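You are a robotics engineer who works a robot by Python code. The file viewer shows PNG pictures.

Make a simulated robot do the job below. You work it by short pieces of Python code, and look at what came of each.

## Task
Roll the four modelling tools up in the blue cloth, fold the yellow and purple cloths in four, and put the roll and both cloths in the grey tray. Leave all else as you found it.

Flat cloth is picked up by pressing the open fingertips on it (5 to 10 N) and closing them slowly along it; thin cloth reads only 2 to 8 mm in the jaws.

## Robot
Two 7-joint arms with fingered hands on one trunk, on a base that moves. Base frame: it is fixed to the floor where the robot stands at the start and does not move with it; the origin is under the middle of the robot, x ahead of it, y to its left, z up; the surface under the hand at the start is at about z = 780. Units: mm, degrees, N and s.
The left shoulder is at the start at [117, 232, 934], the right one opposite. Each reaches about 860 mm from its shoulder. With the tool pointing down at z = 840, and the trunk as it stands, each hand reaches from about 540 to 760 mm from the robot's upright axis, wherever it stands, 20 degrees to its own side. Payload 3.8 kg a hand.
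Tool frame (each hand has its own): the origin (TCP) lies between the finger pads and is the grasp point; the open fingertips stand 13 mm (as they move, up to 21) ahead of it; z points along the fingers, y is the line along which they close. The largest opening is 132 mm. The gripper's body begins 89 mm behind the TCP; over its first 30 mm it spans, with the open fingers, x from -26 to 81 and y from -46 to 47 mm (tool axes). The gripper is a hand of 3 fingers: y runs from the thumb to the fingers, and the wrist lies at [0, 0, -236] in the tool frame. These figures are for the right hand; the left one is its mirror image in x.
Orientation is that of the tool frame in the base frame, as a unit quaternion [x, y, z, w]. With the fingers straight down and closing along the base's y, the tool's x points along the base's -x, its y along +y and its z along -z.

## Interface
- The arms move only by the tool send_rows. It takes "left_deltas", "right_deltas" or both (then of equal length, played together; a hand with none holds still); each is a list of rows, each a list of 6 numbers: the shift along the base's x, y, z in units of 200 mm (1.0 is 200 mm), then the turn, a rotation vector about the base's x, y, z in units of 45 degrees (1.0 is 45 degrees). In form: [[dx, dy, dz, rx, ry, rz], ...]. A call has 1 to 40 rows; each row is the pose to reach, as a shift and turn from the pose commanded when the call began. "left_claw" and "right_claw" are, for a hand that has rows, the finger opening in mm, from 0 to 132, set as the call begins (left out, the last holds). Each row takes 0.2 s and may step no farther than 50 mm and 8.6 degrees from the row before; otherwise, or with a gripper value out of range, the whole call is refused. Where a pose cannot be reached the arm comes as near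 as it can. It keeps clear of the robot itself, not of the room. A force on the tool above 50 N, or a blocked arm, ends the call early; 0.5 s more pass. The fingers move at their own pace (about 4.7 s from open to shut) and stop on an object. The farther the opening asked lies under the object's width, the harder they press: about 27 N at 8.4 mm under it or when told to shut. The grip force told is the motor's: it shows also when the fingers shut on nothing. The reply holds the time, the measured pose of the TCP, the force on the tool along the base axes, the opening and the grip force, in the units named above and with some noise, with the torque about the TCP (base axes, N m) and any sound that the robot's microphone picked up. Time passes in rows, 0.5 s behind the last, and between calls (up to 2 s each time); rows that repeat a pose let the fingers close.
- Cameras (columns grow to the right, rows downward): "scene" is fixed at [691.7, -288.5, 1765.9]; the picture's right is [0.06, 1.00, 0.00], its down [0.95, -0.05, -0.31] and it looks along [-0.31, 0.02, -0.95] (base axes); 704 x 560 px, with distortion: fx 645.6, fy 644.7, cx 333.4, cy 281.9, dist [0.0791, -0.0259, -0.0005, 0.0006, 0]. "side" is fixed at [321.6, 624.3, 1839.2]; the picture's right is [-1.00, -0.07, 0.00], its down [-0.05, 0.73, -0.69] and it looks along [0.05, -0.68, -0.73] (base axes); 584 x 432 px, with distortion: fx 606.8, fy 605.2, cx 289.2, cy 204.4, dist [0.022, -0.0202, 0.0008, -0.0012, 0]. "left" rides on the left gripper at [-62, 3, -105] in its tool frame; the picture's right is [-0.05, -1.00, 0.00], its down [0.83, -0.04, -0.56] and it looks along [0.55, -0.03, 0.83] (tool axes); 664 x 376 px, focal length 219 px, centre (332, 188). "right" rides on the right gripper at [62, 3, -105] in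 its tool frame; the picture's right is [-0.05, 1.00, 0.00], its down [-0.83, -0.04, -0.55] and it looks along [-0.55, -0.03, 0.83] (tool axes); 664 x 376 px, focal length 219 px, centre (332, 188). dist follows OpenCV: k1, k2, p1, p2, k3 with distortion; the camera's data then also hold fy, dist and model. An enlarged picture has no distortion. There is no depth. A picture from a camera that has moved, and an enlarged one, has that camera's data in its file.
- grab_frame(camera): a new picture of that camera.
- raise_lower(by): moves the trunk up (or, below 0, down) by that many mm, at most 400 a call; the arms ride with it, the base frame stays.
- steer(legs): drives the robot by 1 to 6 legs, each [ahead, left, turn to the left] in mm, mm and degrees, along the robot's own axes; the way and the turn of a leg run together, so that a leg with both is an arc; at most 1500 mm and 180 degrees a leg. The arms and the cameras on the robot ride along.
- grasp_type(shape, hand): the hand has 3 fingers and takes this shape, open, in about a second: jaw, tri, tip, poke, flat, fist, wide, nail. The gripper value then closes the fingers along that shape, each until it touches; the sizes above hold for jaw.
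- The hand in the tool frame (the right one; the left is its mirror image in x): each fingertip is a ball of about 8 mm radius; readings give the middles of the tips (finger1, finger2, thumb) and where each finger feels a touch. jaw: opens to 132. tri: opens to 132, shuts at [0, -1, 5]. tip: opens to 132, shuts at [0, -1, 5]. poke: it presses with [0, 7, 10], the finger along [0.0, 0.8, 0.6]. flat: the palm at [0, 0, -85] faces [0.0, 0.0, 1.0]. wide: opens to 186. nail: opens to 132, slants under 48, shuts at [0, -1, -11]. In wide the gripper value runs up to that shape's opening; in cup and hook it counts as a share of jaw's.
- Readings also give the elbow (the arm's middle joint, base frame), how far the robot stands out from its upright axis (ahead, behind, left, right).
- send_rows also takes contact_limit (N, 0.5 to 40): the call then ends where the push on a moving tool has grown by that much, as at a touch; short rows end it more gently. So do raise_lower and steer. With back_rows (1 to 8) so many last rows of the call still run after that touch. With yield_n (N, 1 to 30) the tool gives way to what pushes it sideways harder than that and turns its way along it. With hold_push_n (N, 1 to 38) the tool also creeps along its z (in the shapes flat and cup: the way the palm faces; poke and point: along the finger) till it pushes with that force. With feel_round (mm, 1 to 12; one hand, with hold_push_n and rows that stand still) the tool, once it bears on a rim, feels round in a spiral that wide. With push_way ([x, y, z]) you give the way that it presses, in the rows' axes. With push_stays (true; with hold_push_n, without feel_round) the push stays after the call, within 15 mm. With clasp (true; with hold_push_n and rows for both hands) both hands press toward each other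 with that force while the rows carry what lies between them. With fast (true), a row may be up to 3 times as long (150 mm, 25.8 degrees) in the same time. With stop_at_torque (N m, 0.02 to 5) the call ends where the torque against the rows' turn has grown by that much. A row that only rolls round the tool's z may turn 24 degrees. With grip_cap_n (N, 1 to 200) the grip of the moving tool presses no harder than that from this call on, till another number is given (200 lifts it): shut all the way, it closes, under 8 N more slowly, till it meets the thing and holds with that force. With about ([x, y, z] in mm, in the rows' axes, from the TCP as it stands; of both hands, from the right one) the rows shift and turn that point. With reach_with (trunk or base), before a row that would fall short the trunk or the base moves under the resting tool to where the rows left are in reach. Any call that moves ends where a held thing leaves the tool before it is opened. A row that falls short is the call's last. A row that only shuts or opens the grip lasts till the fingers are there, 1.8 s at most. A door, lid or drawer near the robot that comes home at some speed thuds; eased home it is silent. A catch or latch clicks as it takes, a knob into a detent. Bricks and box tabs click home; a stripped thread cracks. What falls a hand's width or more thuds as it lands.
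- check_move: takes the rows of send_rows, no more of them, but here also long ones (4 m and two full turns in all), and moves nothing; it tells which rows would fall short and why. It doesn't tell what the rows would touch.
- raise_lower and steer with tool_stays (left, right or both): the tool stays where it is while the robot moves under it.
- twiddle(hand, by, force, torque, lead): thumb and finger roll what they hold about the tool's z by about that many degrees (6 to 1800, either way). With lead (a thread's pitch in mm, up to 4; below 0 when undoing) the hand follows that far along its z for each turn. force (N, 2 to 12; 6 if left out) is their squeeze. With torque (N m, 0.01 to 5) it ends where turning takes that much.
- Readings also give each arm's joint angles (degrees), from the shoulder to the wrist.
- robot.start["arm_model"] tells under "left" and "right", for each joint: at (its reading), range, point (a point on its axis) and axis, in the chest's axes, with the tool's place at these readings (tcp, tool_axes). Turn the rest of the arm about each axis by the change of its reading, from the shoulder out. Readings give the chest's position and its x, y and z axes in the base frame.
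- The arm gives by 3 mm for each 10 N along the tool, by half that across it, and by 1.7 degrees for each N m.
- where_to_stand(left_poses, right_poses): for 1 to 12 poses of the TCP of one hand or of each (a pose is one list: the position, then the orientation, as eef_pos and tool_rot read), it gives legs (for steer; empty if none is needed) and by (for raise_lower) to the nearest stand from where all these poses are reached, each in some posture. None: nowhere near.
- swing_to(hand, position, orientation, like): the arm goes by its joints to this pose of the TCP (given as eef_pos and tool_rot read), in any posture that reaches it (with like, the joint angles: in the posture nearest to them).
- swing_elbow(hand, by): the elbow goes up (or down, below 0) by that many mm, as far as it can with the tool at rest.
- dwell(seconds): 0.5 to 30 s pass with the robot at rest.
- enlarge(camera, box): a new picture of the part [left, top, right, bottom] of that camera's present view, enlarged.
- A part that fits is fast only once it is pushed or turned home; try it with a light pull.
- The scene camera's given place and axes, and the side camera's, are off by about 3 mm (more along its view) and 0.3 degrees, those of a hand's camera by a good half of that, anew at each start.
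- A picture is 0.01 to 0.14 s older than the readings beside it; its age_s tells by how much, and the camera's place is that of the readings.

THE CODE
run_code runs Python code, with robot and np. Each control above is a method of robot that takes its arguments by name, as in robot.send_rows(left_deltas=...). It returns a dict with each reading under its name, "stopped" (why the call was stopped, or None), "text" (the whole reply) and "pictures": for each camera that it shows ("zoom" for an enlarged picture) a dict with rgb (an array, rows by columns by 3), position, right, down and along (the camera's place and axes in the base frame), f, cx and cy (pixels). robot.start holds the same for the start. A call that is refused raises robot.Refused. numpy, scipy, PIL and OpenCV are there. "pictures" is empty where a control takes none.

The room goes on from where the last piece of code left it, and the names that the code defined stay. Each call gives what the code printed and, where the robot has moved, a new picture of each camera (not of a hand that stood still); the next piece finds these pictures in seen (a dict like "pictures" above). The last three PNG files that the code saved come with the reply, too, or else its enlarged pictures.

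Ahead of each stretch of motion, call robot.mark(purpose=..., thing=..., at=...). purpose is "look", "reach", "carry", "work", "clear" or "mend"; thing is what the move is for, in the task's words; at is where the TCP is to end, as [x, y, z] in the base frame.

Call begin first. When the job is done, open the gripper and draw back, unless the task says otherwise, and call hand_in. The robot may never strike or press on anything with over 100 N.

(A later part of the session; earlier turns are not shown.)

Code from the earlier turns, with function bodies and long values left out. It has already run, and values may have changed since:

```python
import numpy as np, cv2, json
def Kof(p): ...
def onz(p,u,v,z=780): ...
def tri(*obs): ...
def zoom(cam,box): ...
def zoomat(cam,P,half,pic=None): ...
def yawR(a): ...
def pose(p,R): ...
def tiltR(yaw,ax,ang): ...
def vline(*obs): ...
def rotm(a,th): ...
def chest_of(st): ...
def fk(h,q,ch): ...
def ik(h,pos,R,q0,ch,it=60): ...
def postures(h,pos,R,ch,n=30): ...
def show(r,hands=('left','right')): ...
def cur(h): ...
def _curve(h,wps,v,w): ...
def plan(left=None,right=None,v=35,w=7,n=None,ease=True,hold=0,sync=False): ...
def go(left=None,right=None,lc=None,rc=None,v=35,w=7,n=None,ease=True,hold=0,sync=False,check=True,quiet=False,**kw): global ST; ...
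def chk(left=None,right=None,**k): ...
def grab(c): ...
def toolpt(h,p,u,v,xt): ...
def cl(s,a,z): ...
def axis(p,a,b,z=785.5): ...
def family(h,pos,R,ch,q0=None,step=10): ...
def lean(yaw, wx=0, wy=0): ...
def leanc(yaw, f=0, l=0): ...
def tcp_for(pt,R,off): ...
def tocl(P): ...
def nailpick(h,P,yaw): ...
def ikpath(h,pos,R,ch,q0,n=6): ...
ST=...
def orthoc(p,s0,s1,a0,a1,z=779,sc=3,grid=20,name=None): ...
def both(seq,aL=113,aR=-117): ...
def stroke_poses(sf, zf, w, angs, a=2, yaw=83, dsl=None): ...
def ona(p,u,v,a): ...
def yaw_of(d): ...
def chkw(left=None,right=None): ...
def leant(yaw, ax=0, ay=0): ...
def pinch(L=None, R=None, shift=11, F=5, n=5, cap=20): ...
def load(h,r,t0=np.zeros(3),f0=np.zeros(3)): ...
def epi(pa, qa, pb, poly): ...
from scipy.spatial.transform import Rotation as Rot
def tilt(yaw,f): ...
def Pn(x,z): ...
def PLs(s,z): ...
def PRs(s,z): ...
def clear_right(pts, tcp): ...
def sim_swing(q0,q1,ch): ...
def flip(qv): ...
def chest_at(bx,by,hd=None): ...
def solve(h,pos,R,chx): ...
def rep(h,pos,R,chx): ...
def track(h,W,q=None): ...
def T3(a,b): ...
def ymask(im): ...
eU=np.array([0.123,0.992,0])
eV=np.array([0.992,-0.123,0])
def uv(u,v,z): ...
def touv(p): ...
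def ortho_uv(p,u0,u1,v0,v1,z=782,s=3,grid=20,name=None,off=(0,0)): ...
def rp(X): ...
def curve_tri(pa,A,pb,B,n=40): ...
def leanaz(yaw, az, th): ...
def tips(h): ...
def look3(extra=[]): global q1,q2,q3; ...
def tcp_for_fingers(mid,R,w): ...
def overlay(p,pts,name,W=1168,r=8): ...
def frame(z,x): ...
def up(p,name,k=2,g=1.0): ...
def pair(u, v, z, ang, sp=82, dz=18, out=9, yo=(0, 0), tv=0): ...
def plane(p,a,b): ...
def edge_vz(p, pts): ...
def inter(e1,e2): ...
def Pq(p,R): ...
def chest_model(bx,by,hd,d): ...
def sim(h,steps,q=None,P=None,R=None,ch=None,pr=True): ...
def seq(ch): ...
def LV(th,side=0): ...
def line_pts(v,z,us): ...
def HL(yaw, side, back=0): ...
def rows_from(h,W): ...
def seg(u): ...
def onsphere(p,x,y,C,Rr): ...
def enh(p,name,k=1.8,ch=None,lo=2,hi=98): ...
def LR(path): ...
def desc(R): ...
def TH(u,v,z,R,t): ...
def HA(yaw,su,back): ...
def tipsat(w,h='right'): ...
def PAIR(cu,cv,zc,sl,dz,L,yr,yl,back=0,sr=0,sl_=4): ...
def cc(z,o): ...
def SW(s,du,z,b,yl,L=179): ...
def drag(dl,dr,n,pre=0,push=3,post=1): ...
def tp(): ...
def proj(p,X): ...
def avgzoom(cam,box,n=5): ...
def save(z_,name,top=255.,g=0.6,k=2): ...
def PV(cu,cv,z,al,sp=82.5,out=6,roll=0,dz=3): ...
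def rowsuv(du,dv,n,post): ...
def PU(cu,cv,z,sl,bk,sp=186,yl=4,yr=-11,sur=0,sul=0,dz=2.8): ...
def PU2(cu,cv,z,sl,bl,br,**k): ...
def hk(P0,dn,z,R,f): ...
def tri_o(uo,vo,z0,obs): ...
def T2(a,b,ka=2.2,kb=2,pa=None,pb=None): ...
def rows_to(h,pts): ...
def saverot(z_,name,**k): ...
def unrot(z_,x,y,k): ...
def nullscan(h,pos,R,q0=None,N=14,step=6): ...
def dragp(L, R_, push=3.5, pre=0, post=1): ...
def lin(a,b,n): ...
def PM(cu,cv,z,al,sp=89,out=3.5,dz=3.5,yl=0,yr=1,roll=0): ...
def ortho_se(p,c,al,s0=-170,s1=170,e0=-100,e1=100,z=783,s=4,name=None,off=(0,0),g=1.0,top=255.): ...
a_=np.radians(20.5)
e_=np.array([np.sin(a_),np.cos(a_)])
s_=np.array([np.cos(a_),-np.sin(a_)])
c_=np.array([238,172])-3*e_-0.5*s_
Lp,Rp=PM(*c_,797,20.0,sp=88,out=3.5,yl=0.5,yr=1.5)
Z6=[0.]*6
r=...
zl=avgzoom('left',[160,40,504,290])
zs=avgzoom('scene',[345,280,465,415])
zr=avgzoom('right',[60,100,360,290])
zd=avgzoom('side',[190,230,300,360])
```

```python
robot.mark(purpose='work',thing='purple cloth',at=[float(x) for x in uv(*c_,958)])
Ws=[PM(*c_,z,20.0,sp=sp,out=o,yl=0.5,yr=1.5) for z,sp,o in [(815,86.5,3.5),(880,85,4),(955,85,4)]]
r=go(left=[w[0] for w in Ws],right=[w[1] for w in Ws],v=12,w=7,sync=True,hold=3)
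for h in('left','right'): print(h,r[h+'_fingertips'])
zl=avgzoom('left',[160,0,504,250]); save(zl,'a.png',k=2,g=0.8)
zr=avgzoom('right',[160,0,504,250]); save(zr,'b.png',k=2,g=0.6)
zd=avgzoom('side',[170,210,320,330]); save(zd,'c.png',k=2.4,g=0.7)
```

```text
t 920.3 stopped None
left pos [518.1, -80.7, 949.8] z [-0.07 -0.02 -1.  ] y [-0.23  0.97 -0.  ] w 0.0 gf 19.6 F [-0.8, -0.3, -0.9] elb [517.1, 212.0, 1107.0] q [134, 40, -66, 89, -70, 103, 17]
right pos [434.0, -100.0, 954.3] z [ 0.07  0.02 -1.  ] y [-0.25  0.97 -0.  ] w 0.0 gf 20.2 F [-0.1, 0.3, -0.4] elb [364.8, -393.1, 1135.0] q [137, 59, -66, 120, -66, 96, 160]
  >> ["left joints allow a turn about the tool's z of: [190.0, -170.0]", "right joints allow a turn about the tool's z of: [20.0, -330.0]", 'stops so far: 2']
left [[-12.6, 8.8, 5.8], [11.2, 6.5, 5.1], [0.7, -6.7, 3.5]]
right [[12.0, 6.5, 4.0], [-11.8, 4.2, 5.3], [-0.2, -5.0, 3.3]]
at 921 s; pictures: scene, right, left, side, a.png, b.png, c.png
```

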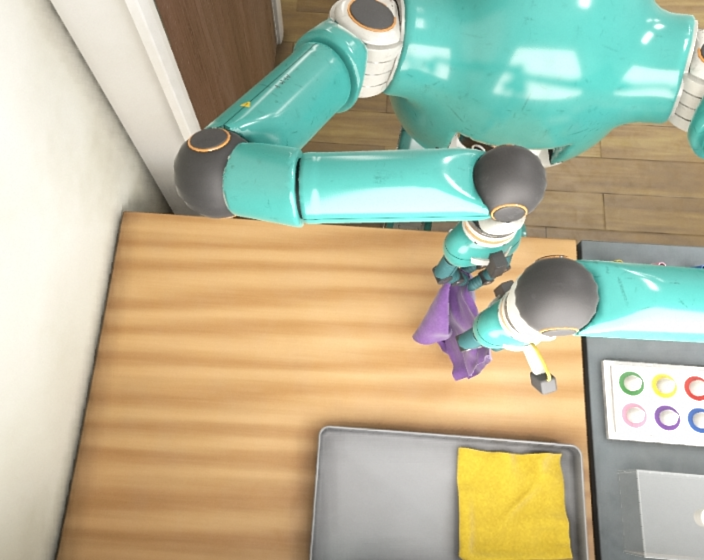

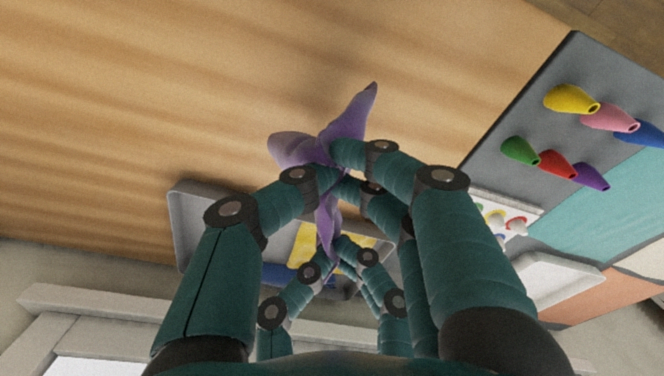

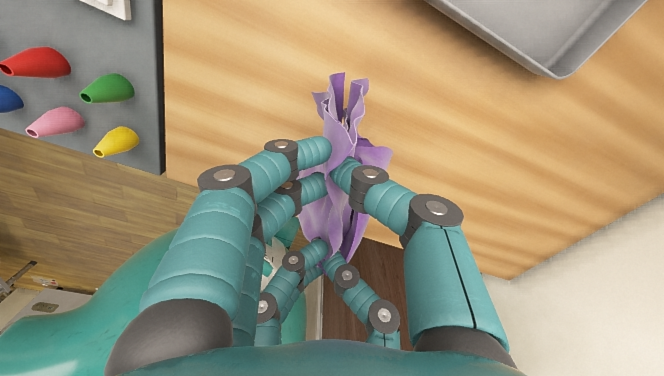

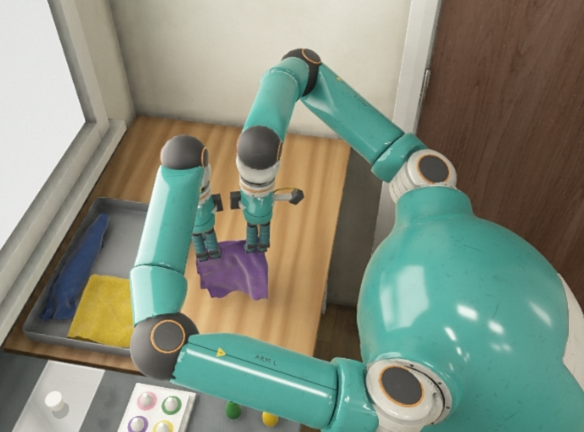

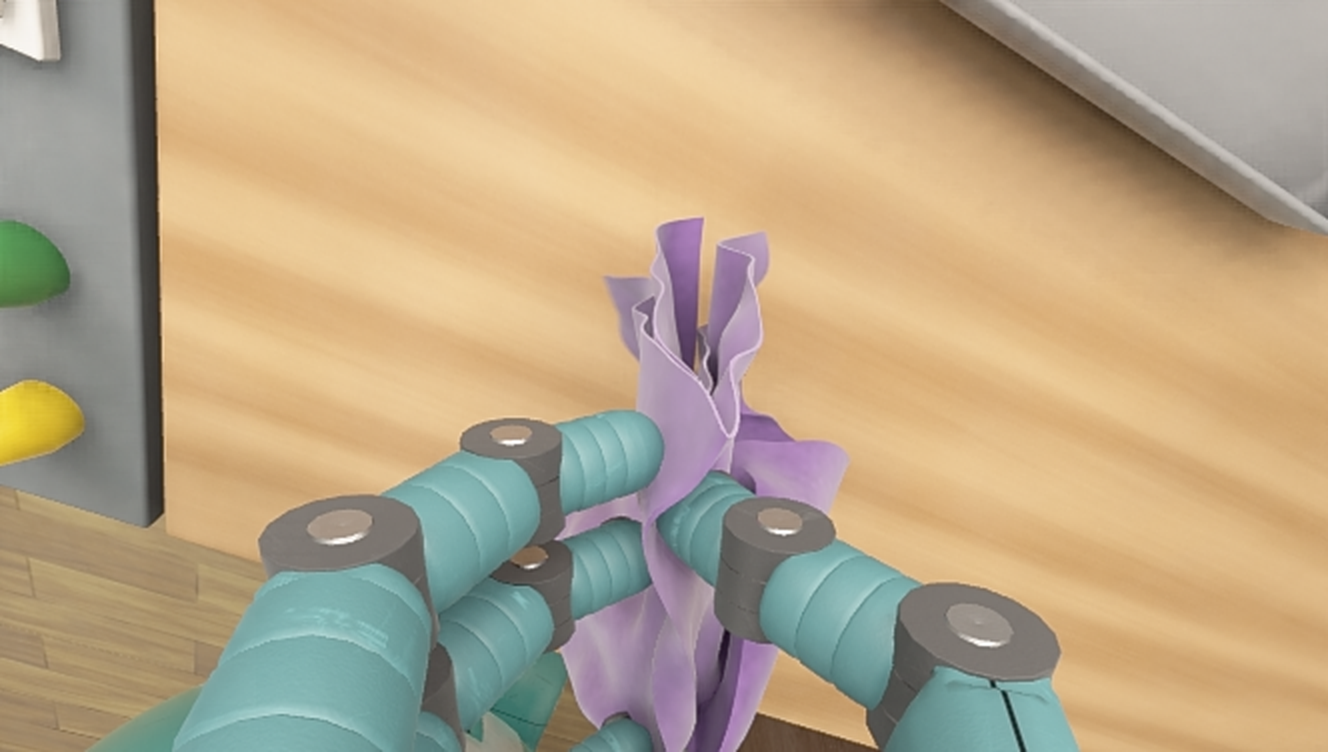

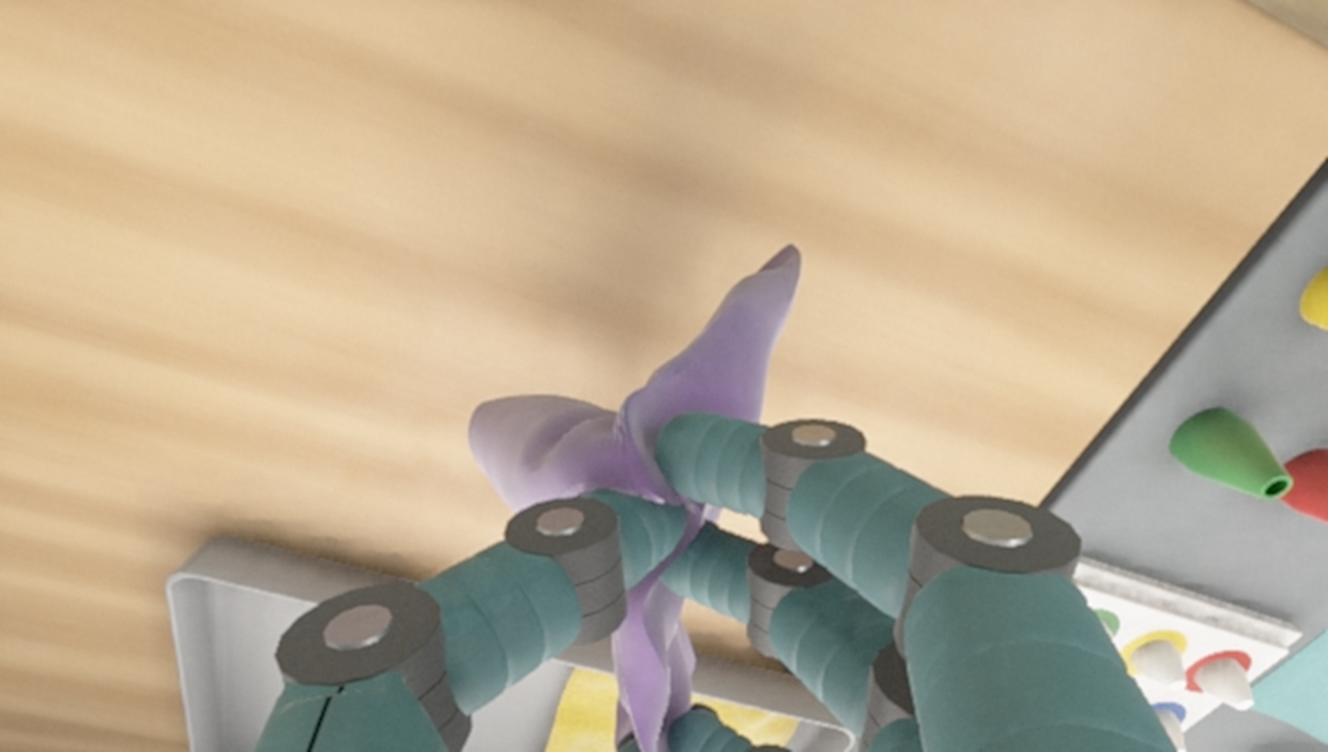

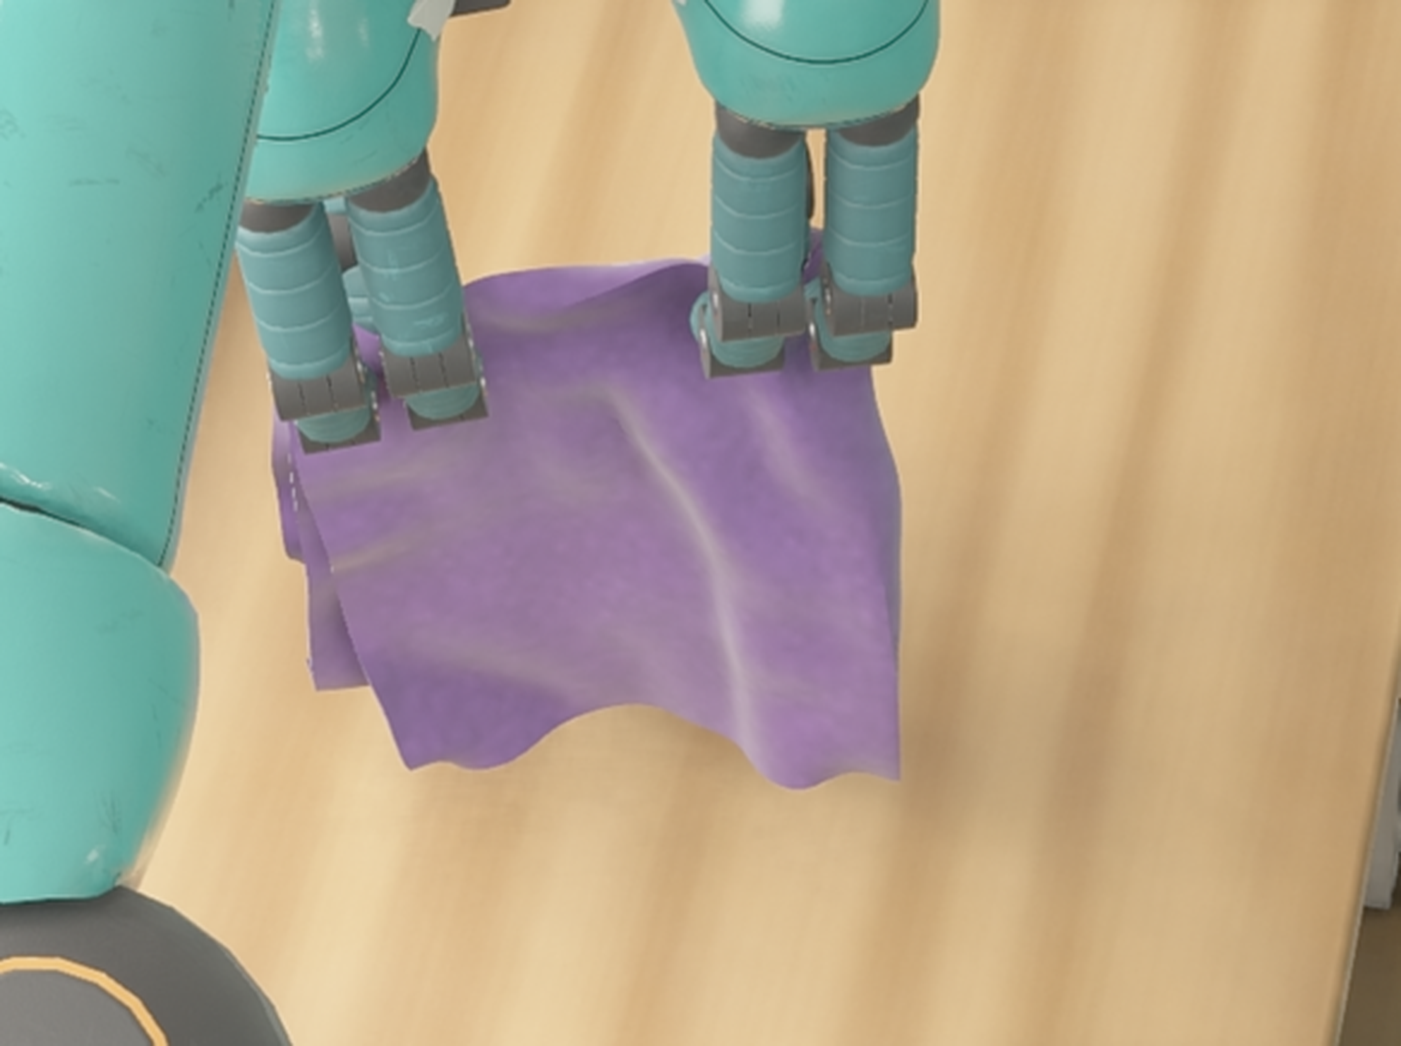

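```python
zl=avgzoom('left',[290,60,410,200]); save(zl,'a.png',k=2.2,g=0.8)
zs=avgzoom('scene',[400,270,510,390]); save(zs,'b.png',k=2,g=0.8)
zr=avgzoom('right',[250,70,400,200]); save(zr,'c.png',k=2.2,g=0.6)
```

```text
at 921 s; pictures: a.png, b.png, c.png
```

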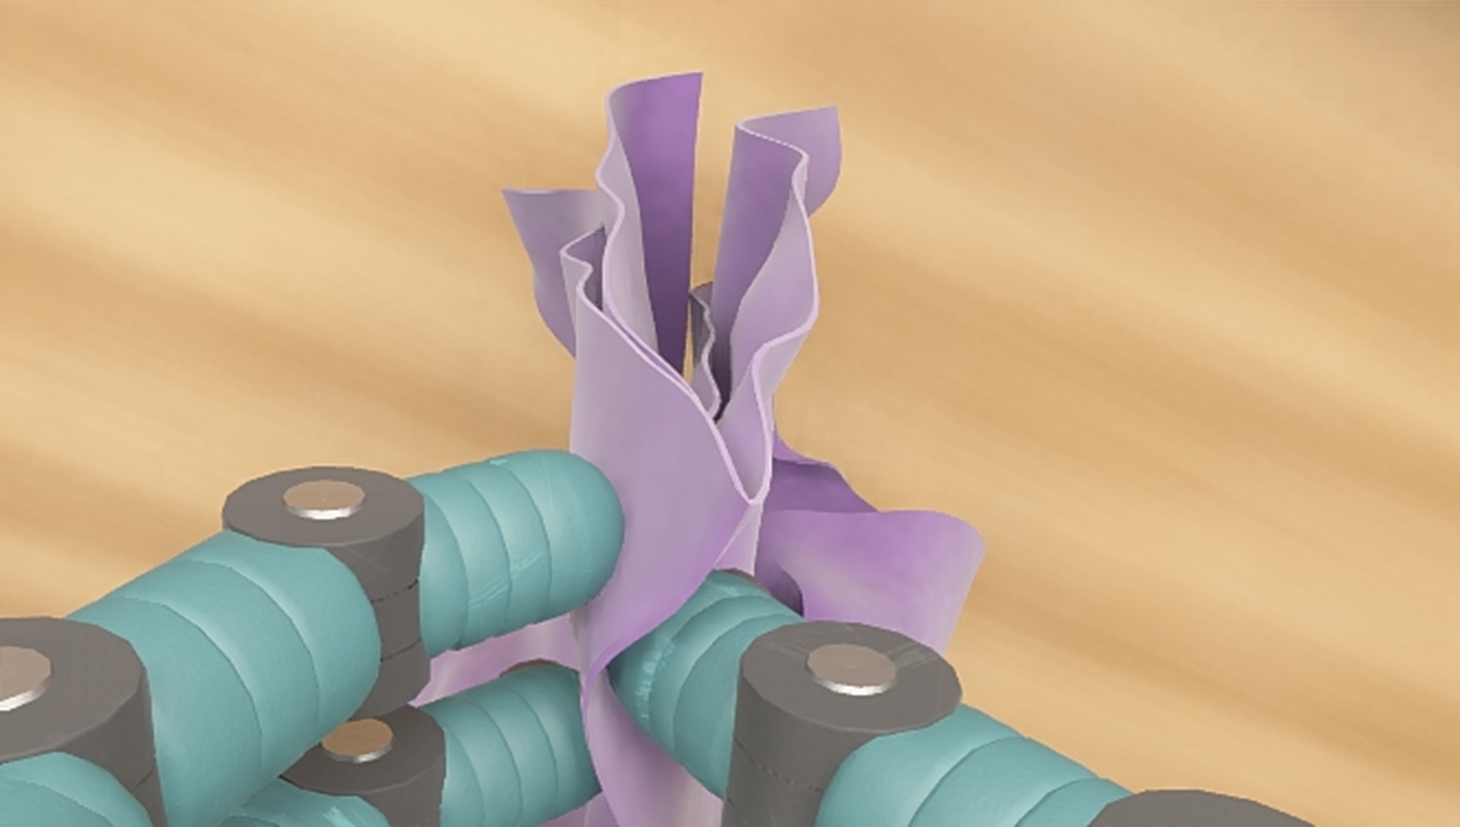

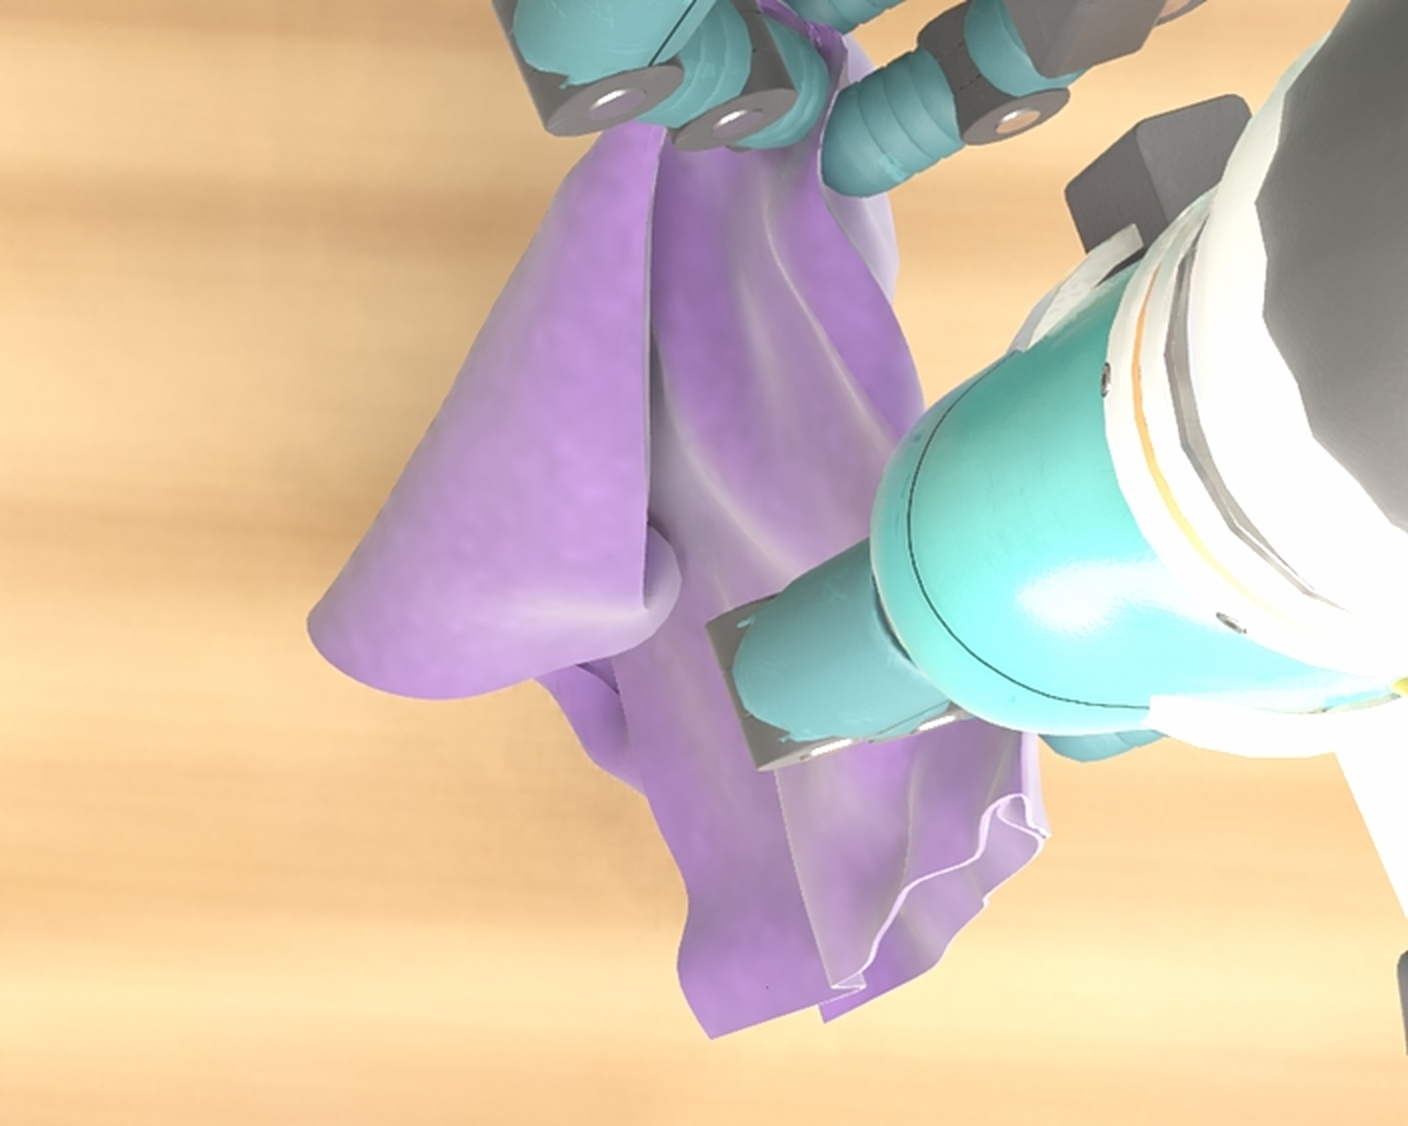

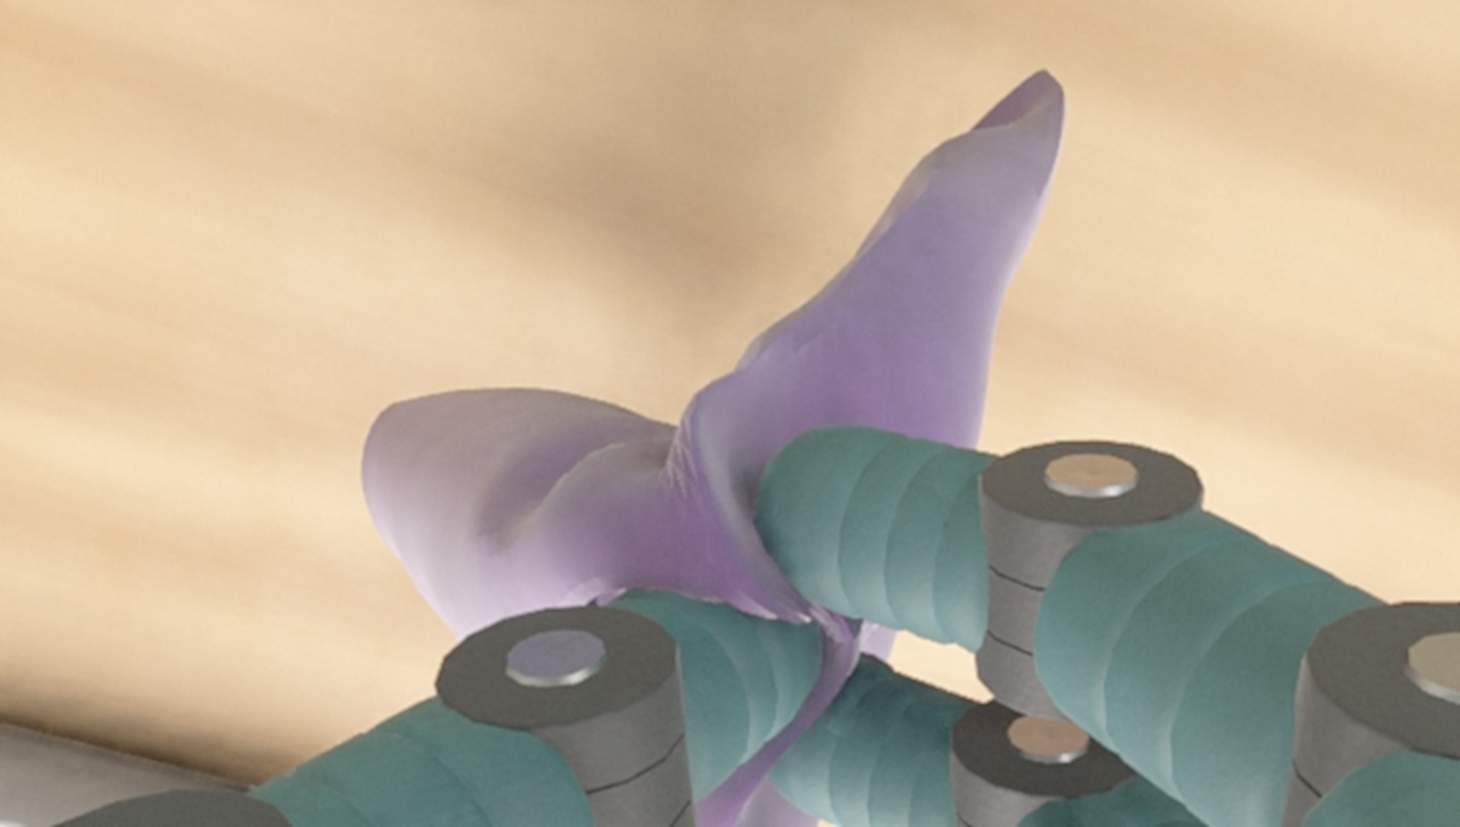

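```python
def PMx(cu,cv,z,al,roll,sp=85,out=4): return PM(cu,cv,z,al,sp=sp,out=out,yl=0.5,yr=1.5,roll=roll)
path1=[(215,230,962,42,5),(180,320,965,70,20),(153,405,950,90,40)]
path2=[(153,425,915,90,45),(153,415,880,90,42),(153,392,848,90,30),(153,368,824,90,12)]
Ws=[PMx(*p) for p in path1+path2]
track('left',[w[0] for w in Ws]); track('right',[w[1] for w in Ws])
chkw([w[0] for w in Ws],[w[1] for w in Ws])
```

```text
l [568. -95. 960.] err 0.0 [135, 41, -68, 82, -74, 98, 31] elb [ 516.  214. 1113.] 
l [ 638. -127.  963.] err 0.0 [137, 40, -72, 81, -88, 87, 56] elb [ 514.  210. 1118.] 
l [ 705. -160.  948.] err 0.0 [138, 33, -82, 79, -111, 80, 83] elb [ 508.  169. 1114.] 
l [ 725. -162.  913.] err 0.0 [135, 33, -86, 80, -119, 76, 87] elb [ 514.  168. 1093.] 
l [ 715. -161.  878.] err 0.1 [133, 32, -86, 81, -119, 75, 89] elb [ 518.  168. 1078.] 
l [ 692. -158.  846.] err 0.0 [130, 31, -84, 77, -108, 77, 82] elb [ 520.  165. 1064.] 
l [ 668. -155.  822.] err 0.0 [128, 27, -79, 64, -93, 82, 69] elb [ 517.  147. 1047.] 
r [ 499. -143.  964.] err 0.0 [134, 60, -65, 110, -73, 103, 125] elb [ 364. -403. 1121.] clr 181
r [ 599. -203.  967.] err 0.0 [131, 63, -67, 102, -91, 99, 83] elb [ 358. -418. 1107.] clr 172
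r [ 694. -244.  952.] err 0.0 [122, 69, -67, 101, -109, 75, 58] elb [ 337. -451. 1075.] clr 147
r [ 714. -247.  917.] err 0.0 [117, 68, -69, 103, -119, 69, 63] elb [ 339. -454. 1054.] clr 146
r [ 704. -245.  882.] err 0.1 [115, 68, -70, 104, -119, 68, 64] elb [ 339. -457. 1042.] clr 145
r [ 681. -243.  850.] err 0.0 [115, 66, -71, 100, -108, 73, 58] elb [ 346. -450. 1040.] clr 151
r [ 658. -240.  826.] err 0.0 [116, 61, -72, 87, -92, 82, 48] elb [ 367. -428. 1037.] clr 171
every row is in reach
at 921 s; pictures: scene, side
```

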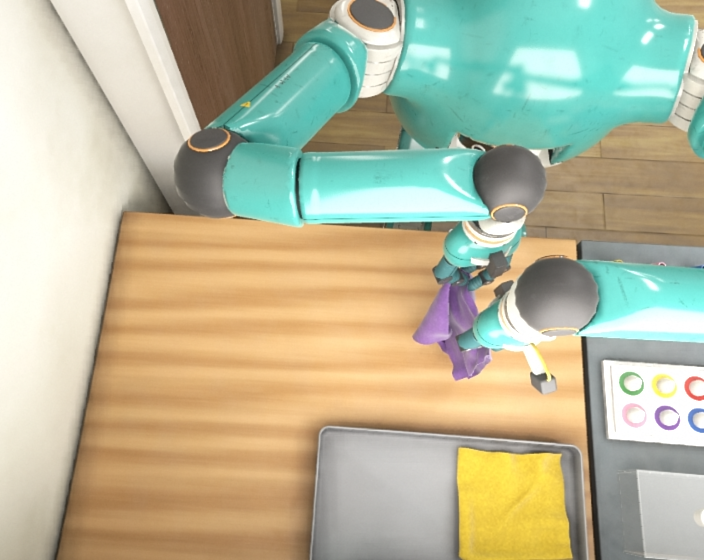

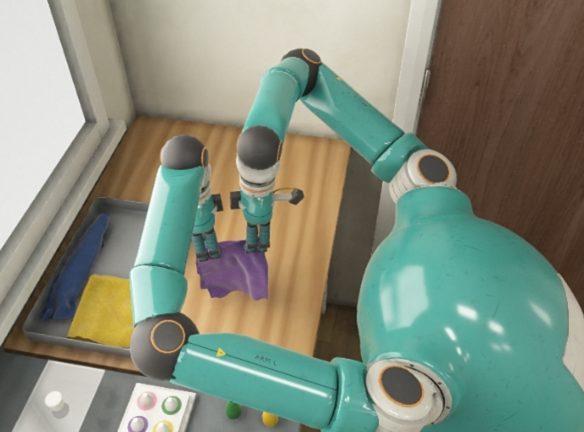

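```python
from scipy.interpolate import PchipInterpolator
L0,R0=PMx(*c_,955,20,0)
def uvdir(d): return np.r_[eU[:2]*d[0]+eV[:2]*d[1],0]
def RG(cu,cv,z,al,roll,sp,dz=3.5):
    a=np.radians(al); e=uvdir([np.sin(a),np.cos(a)]); s=uvdir([np.cos(a),-np.sin(a)])
    ax=np.cross([0,0,1],s); Rt=Rot.from_rotvec(ax/np.linalg.norm(ax)*np.radians(roll))*Rot.from_euler('z',al-20,degrees=True)
    C=uv(cu,cv,z)
    return (C+e*sp/2-[0,0,dz/2],Rt*L0[1]),(C-e*sp/2+[0,0,dz/2],Rt*R0[1])
def rg_rows(keys,n,ease=True,hold=0):
    K=np.array(keys,float); d=np.r_[0,np.cumsum(np.maximum(np.linalg.norm(np.diff(K[:,:3],axis=0),axis=1),3*np.linalg.norm(np.diff(K[:,3:5],axis=0),axis=1)))]; d/=d[-1]
    f=PchipInterpolator(d,K); t=np.arange(1,n+1)/n
    if ease: t=0.5*t+0.5*(0.5-0.5*np.cos(np.pi*t))
    A0=RG(*K[0]); a={'left_deltas':[],'right_deltas':[]}
    for x in f(t):
        A=RG(*x)
        for h,p,p0 in zip(('left','right'),A,A0):
            a[h+'_deltas'].append(list(map(float,np.r_[(p[0]-p0[0])/200,np.degrees((p[1]*p0[1].inv()).as_rotvec())/45])))
    for k in a: a[k]+= [a[k][-1]]*hold
    return a
for h,p in zip(('left','right'),RG(*c_,955,20,0,85)):
    P,R=cur(h); print(h,(P-p[0]).round(1),np.degrees((R*p[1].inv()).magnitude()).round(1))
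K1=[(*c_,955,20,0,85),(215,230,964,42,5,84.5),(180,320,966,70,20,84),(153,405,952,90,40,83.5)]
print(RG(*K1[-1])[0][1].as_matrix()[:,2].round(2))
a=rg_rows(K1,20,hold=2); t=robot.check_move(**a)['text']; print(t[:200])
if 'every row is in reach' in t:
    robot.mark(purpose='carry',thing='purple cloth',at=[float(x) for x in uv(153,368,824)])
    r=robot.send_rows(**a); ST.update(r); show(r)
    for h in('left','right'): print(h,r[h+'_fingertips'],touv(cur(h)[0]).round(1))
    zs=avgzoom('scene',[330,420,500,560]); save(zs,'a.png',k=1.8,g=0.8)
    zd=avgzoom('side',[30,170,200,300]); save(zd,'b.png',k=2.2,g=0.7)
```

```text
left [ 0.6  0.  -3.5] 0.2
right [-0.7 -0.2 -2.5] 0.2
[ 0.63 -0.15 -0.76]
every row is in reach
left fingertips at the last pose, as now bent (base frame): [[703.0, -148.0, 937.0], [701.0, -172.0, 939.0], [712.0, -161.0, 949.0]]
right fingertips at the last pose, as now ben
t 925.4 stopped None
left pos [705.3, -161.0, 947.0] z [ 0.63 -0.15 -0.76] y [-0.76  0.08 -0.64] w 0.0 gf 19.8 F [-0.5, -0.8, -0.8] elb [509.0, 169.9, 1113.0] q [138, 34, -82, 79, -111, 80, 82]
right pos [693.8, -243.8, 951.8] z [ 0.65 -0.01 -0.76] y [-0.76  0.07 -0.65] w 0.0 gf 20.0 F [-0.4, 1.0, -0.3] elb [335.0, -451.0, 1081.0] q [124, 69, -70, 102, -108, 74, 58]
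left [[-11.8, 8.2, 5.1], [11.2, 6.5, 5.1], [0.7, -6.7, 3.5]] [194.3 405.3]
right [[12.0, 6.5, 4.0], [-11.8, 4.2, 5.3], [0.4, -4.8, 2.7]] [110.7 404.1]
at 926 s; pictures: scene, right, left, side, a.png, b.png
```

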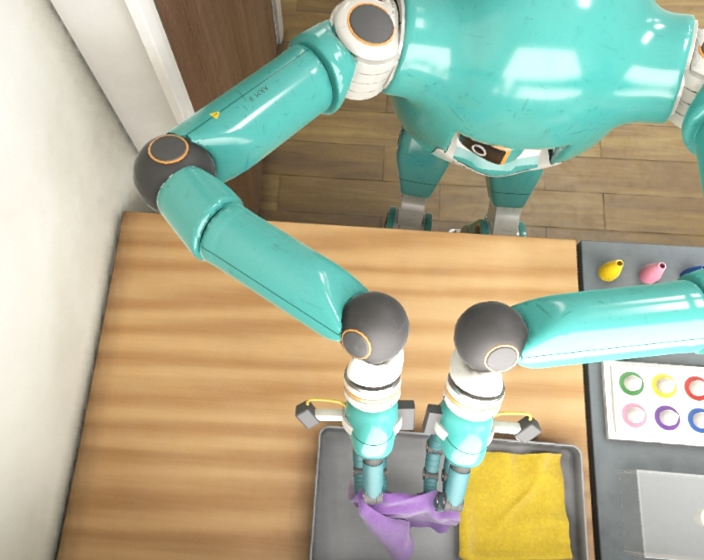

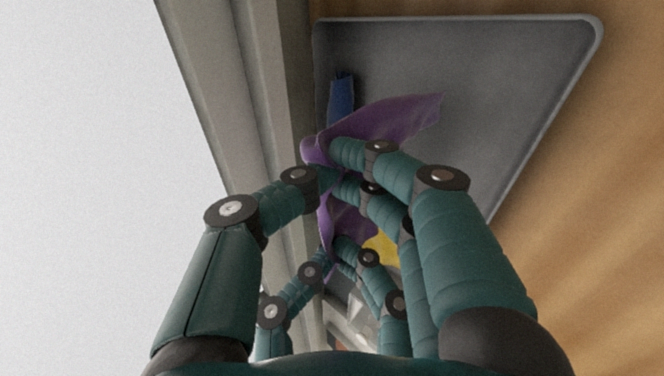

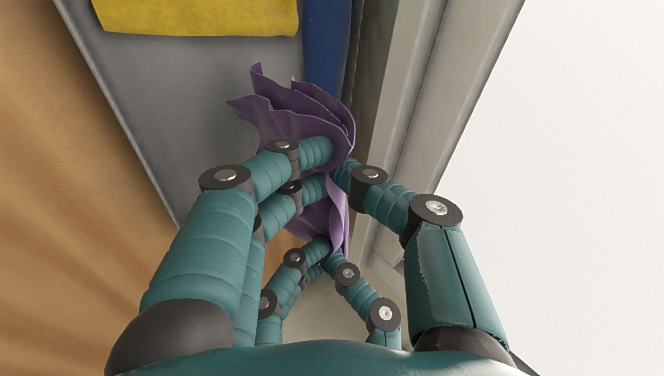

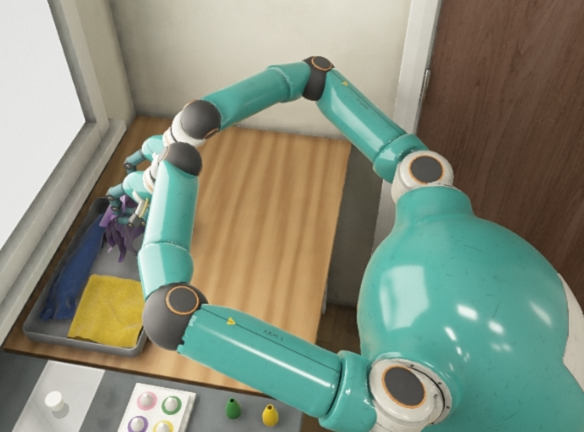

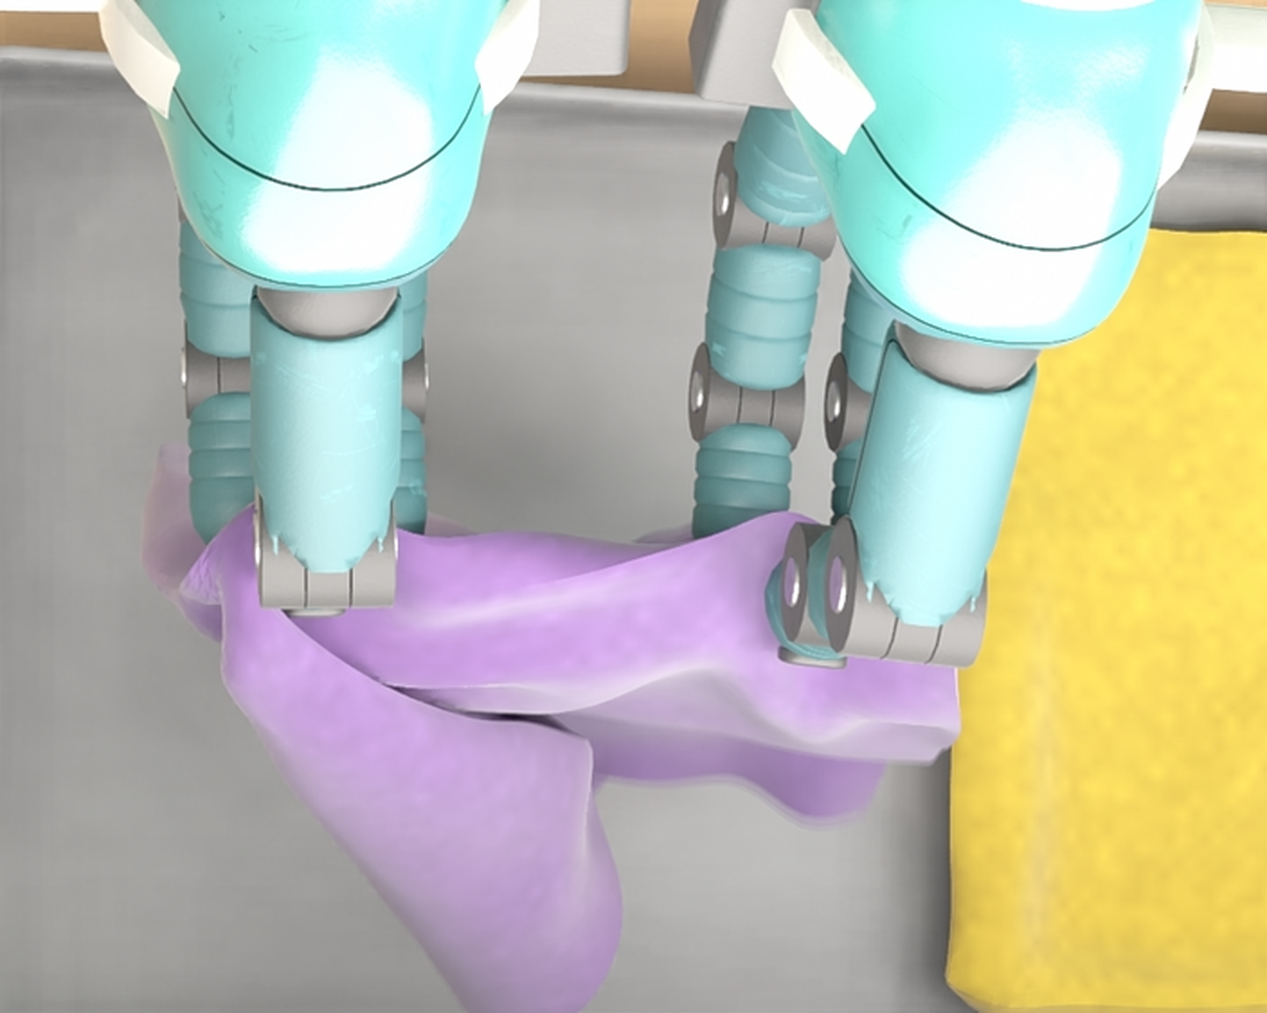

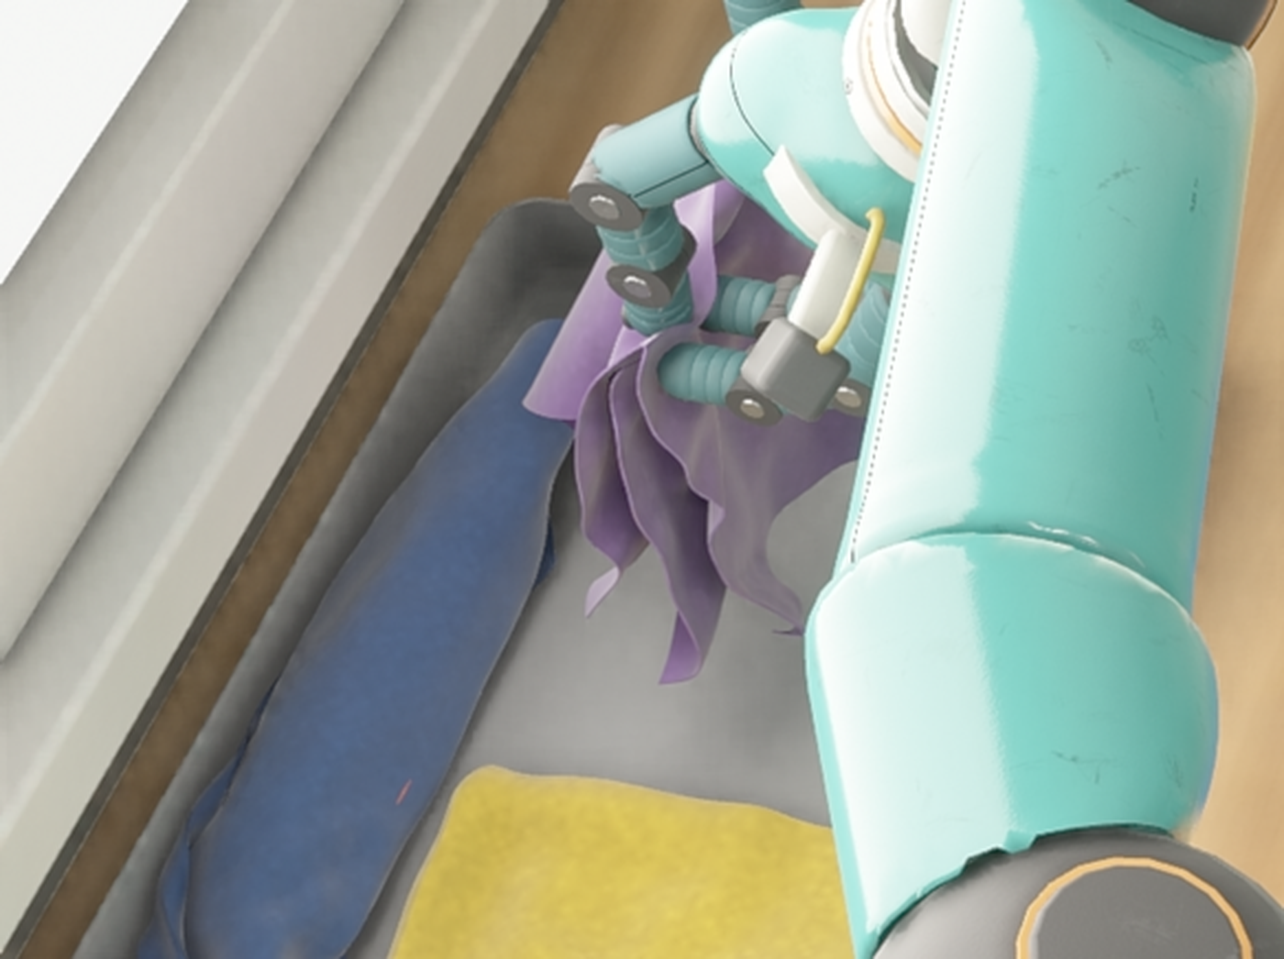

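```python
zl=avgzoom('left',[190,30,410,260]); save(zl,'a.png',k=2.2,g=0.6)
zr=avgzoom('right',[270,60,480,270]); save(zr,'b.png',k=2.2,g=0.5)
zd=avgzoom('side',[85,185,165,275]); save(zd,'c.png',k=2.2,g=0.6)
```

```text
at 926 s; pictures: a.png, b.png, c.png
```

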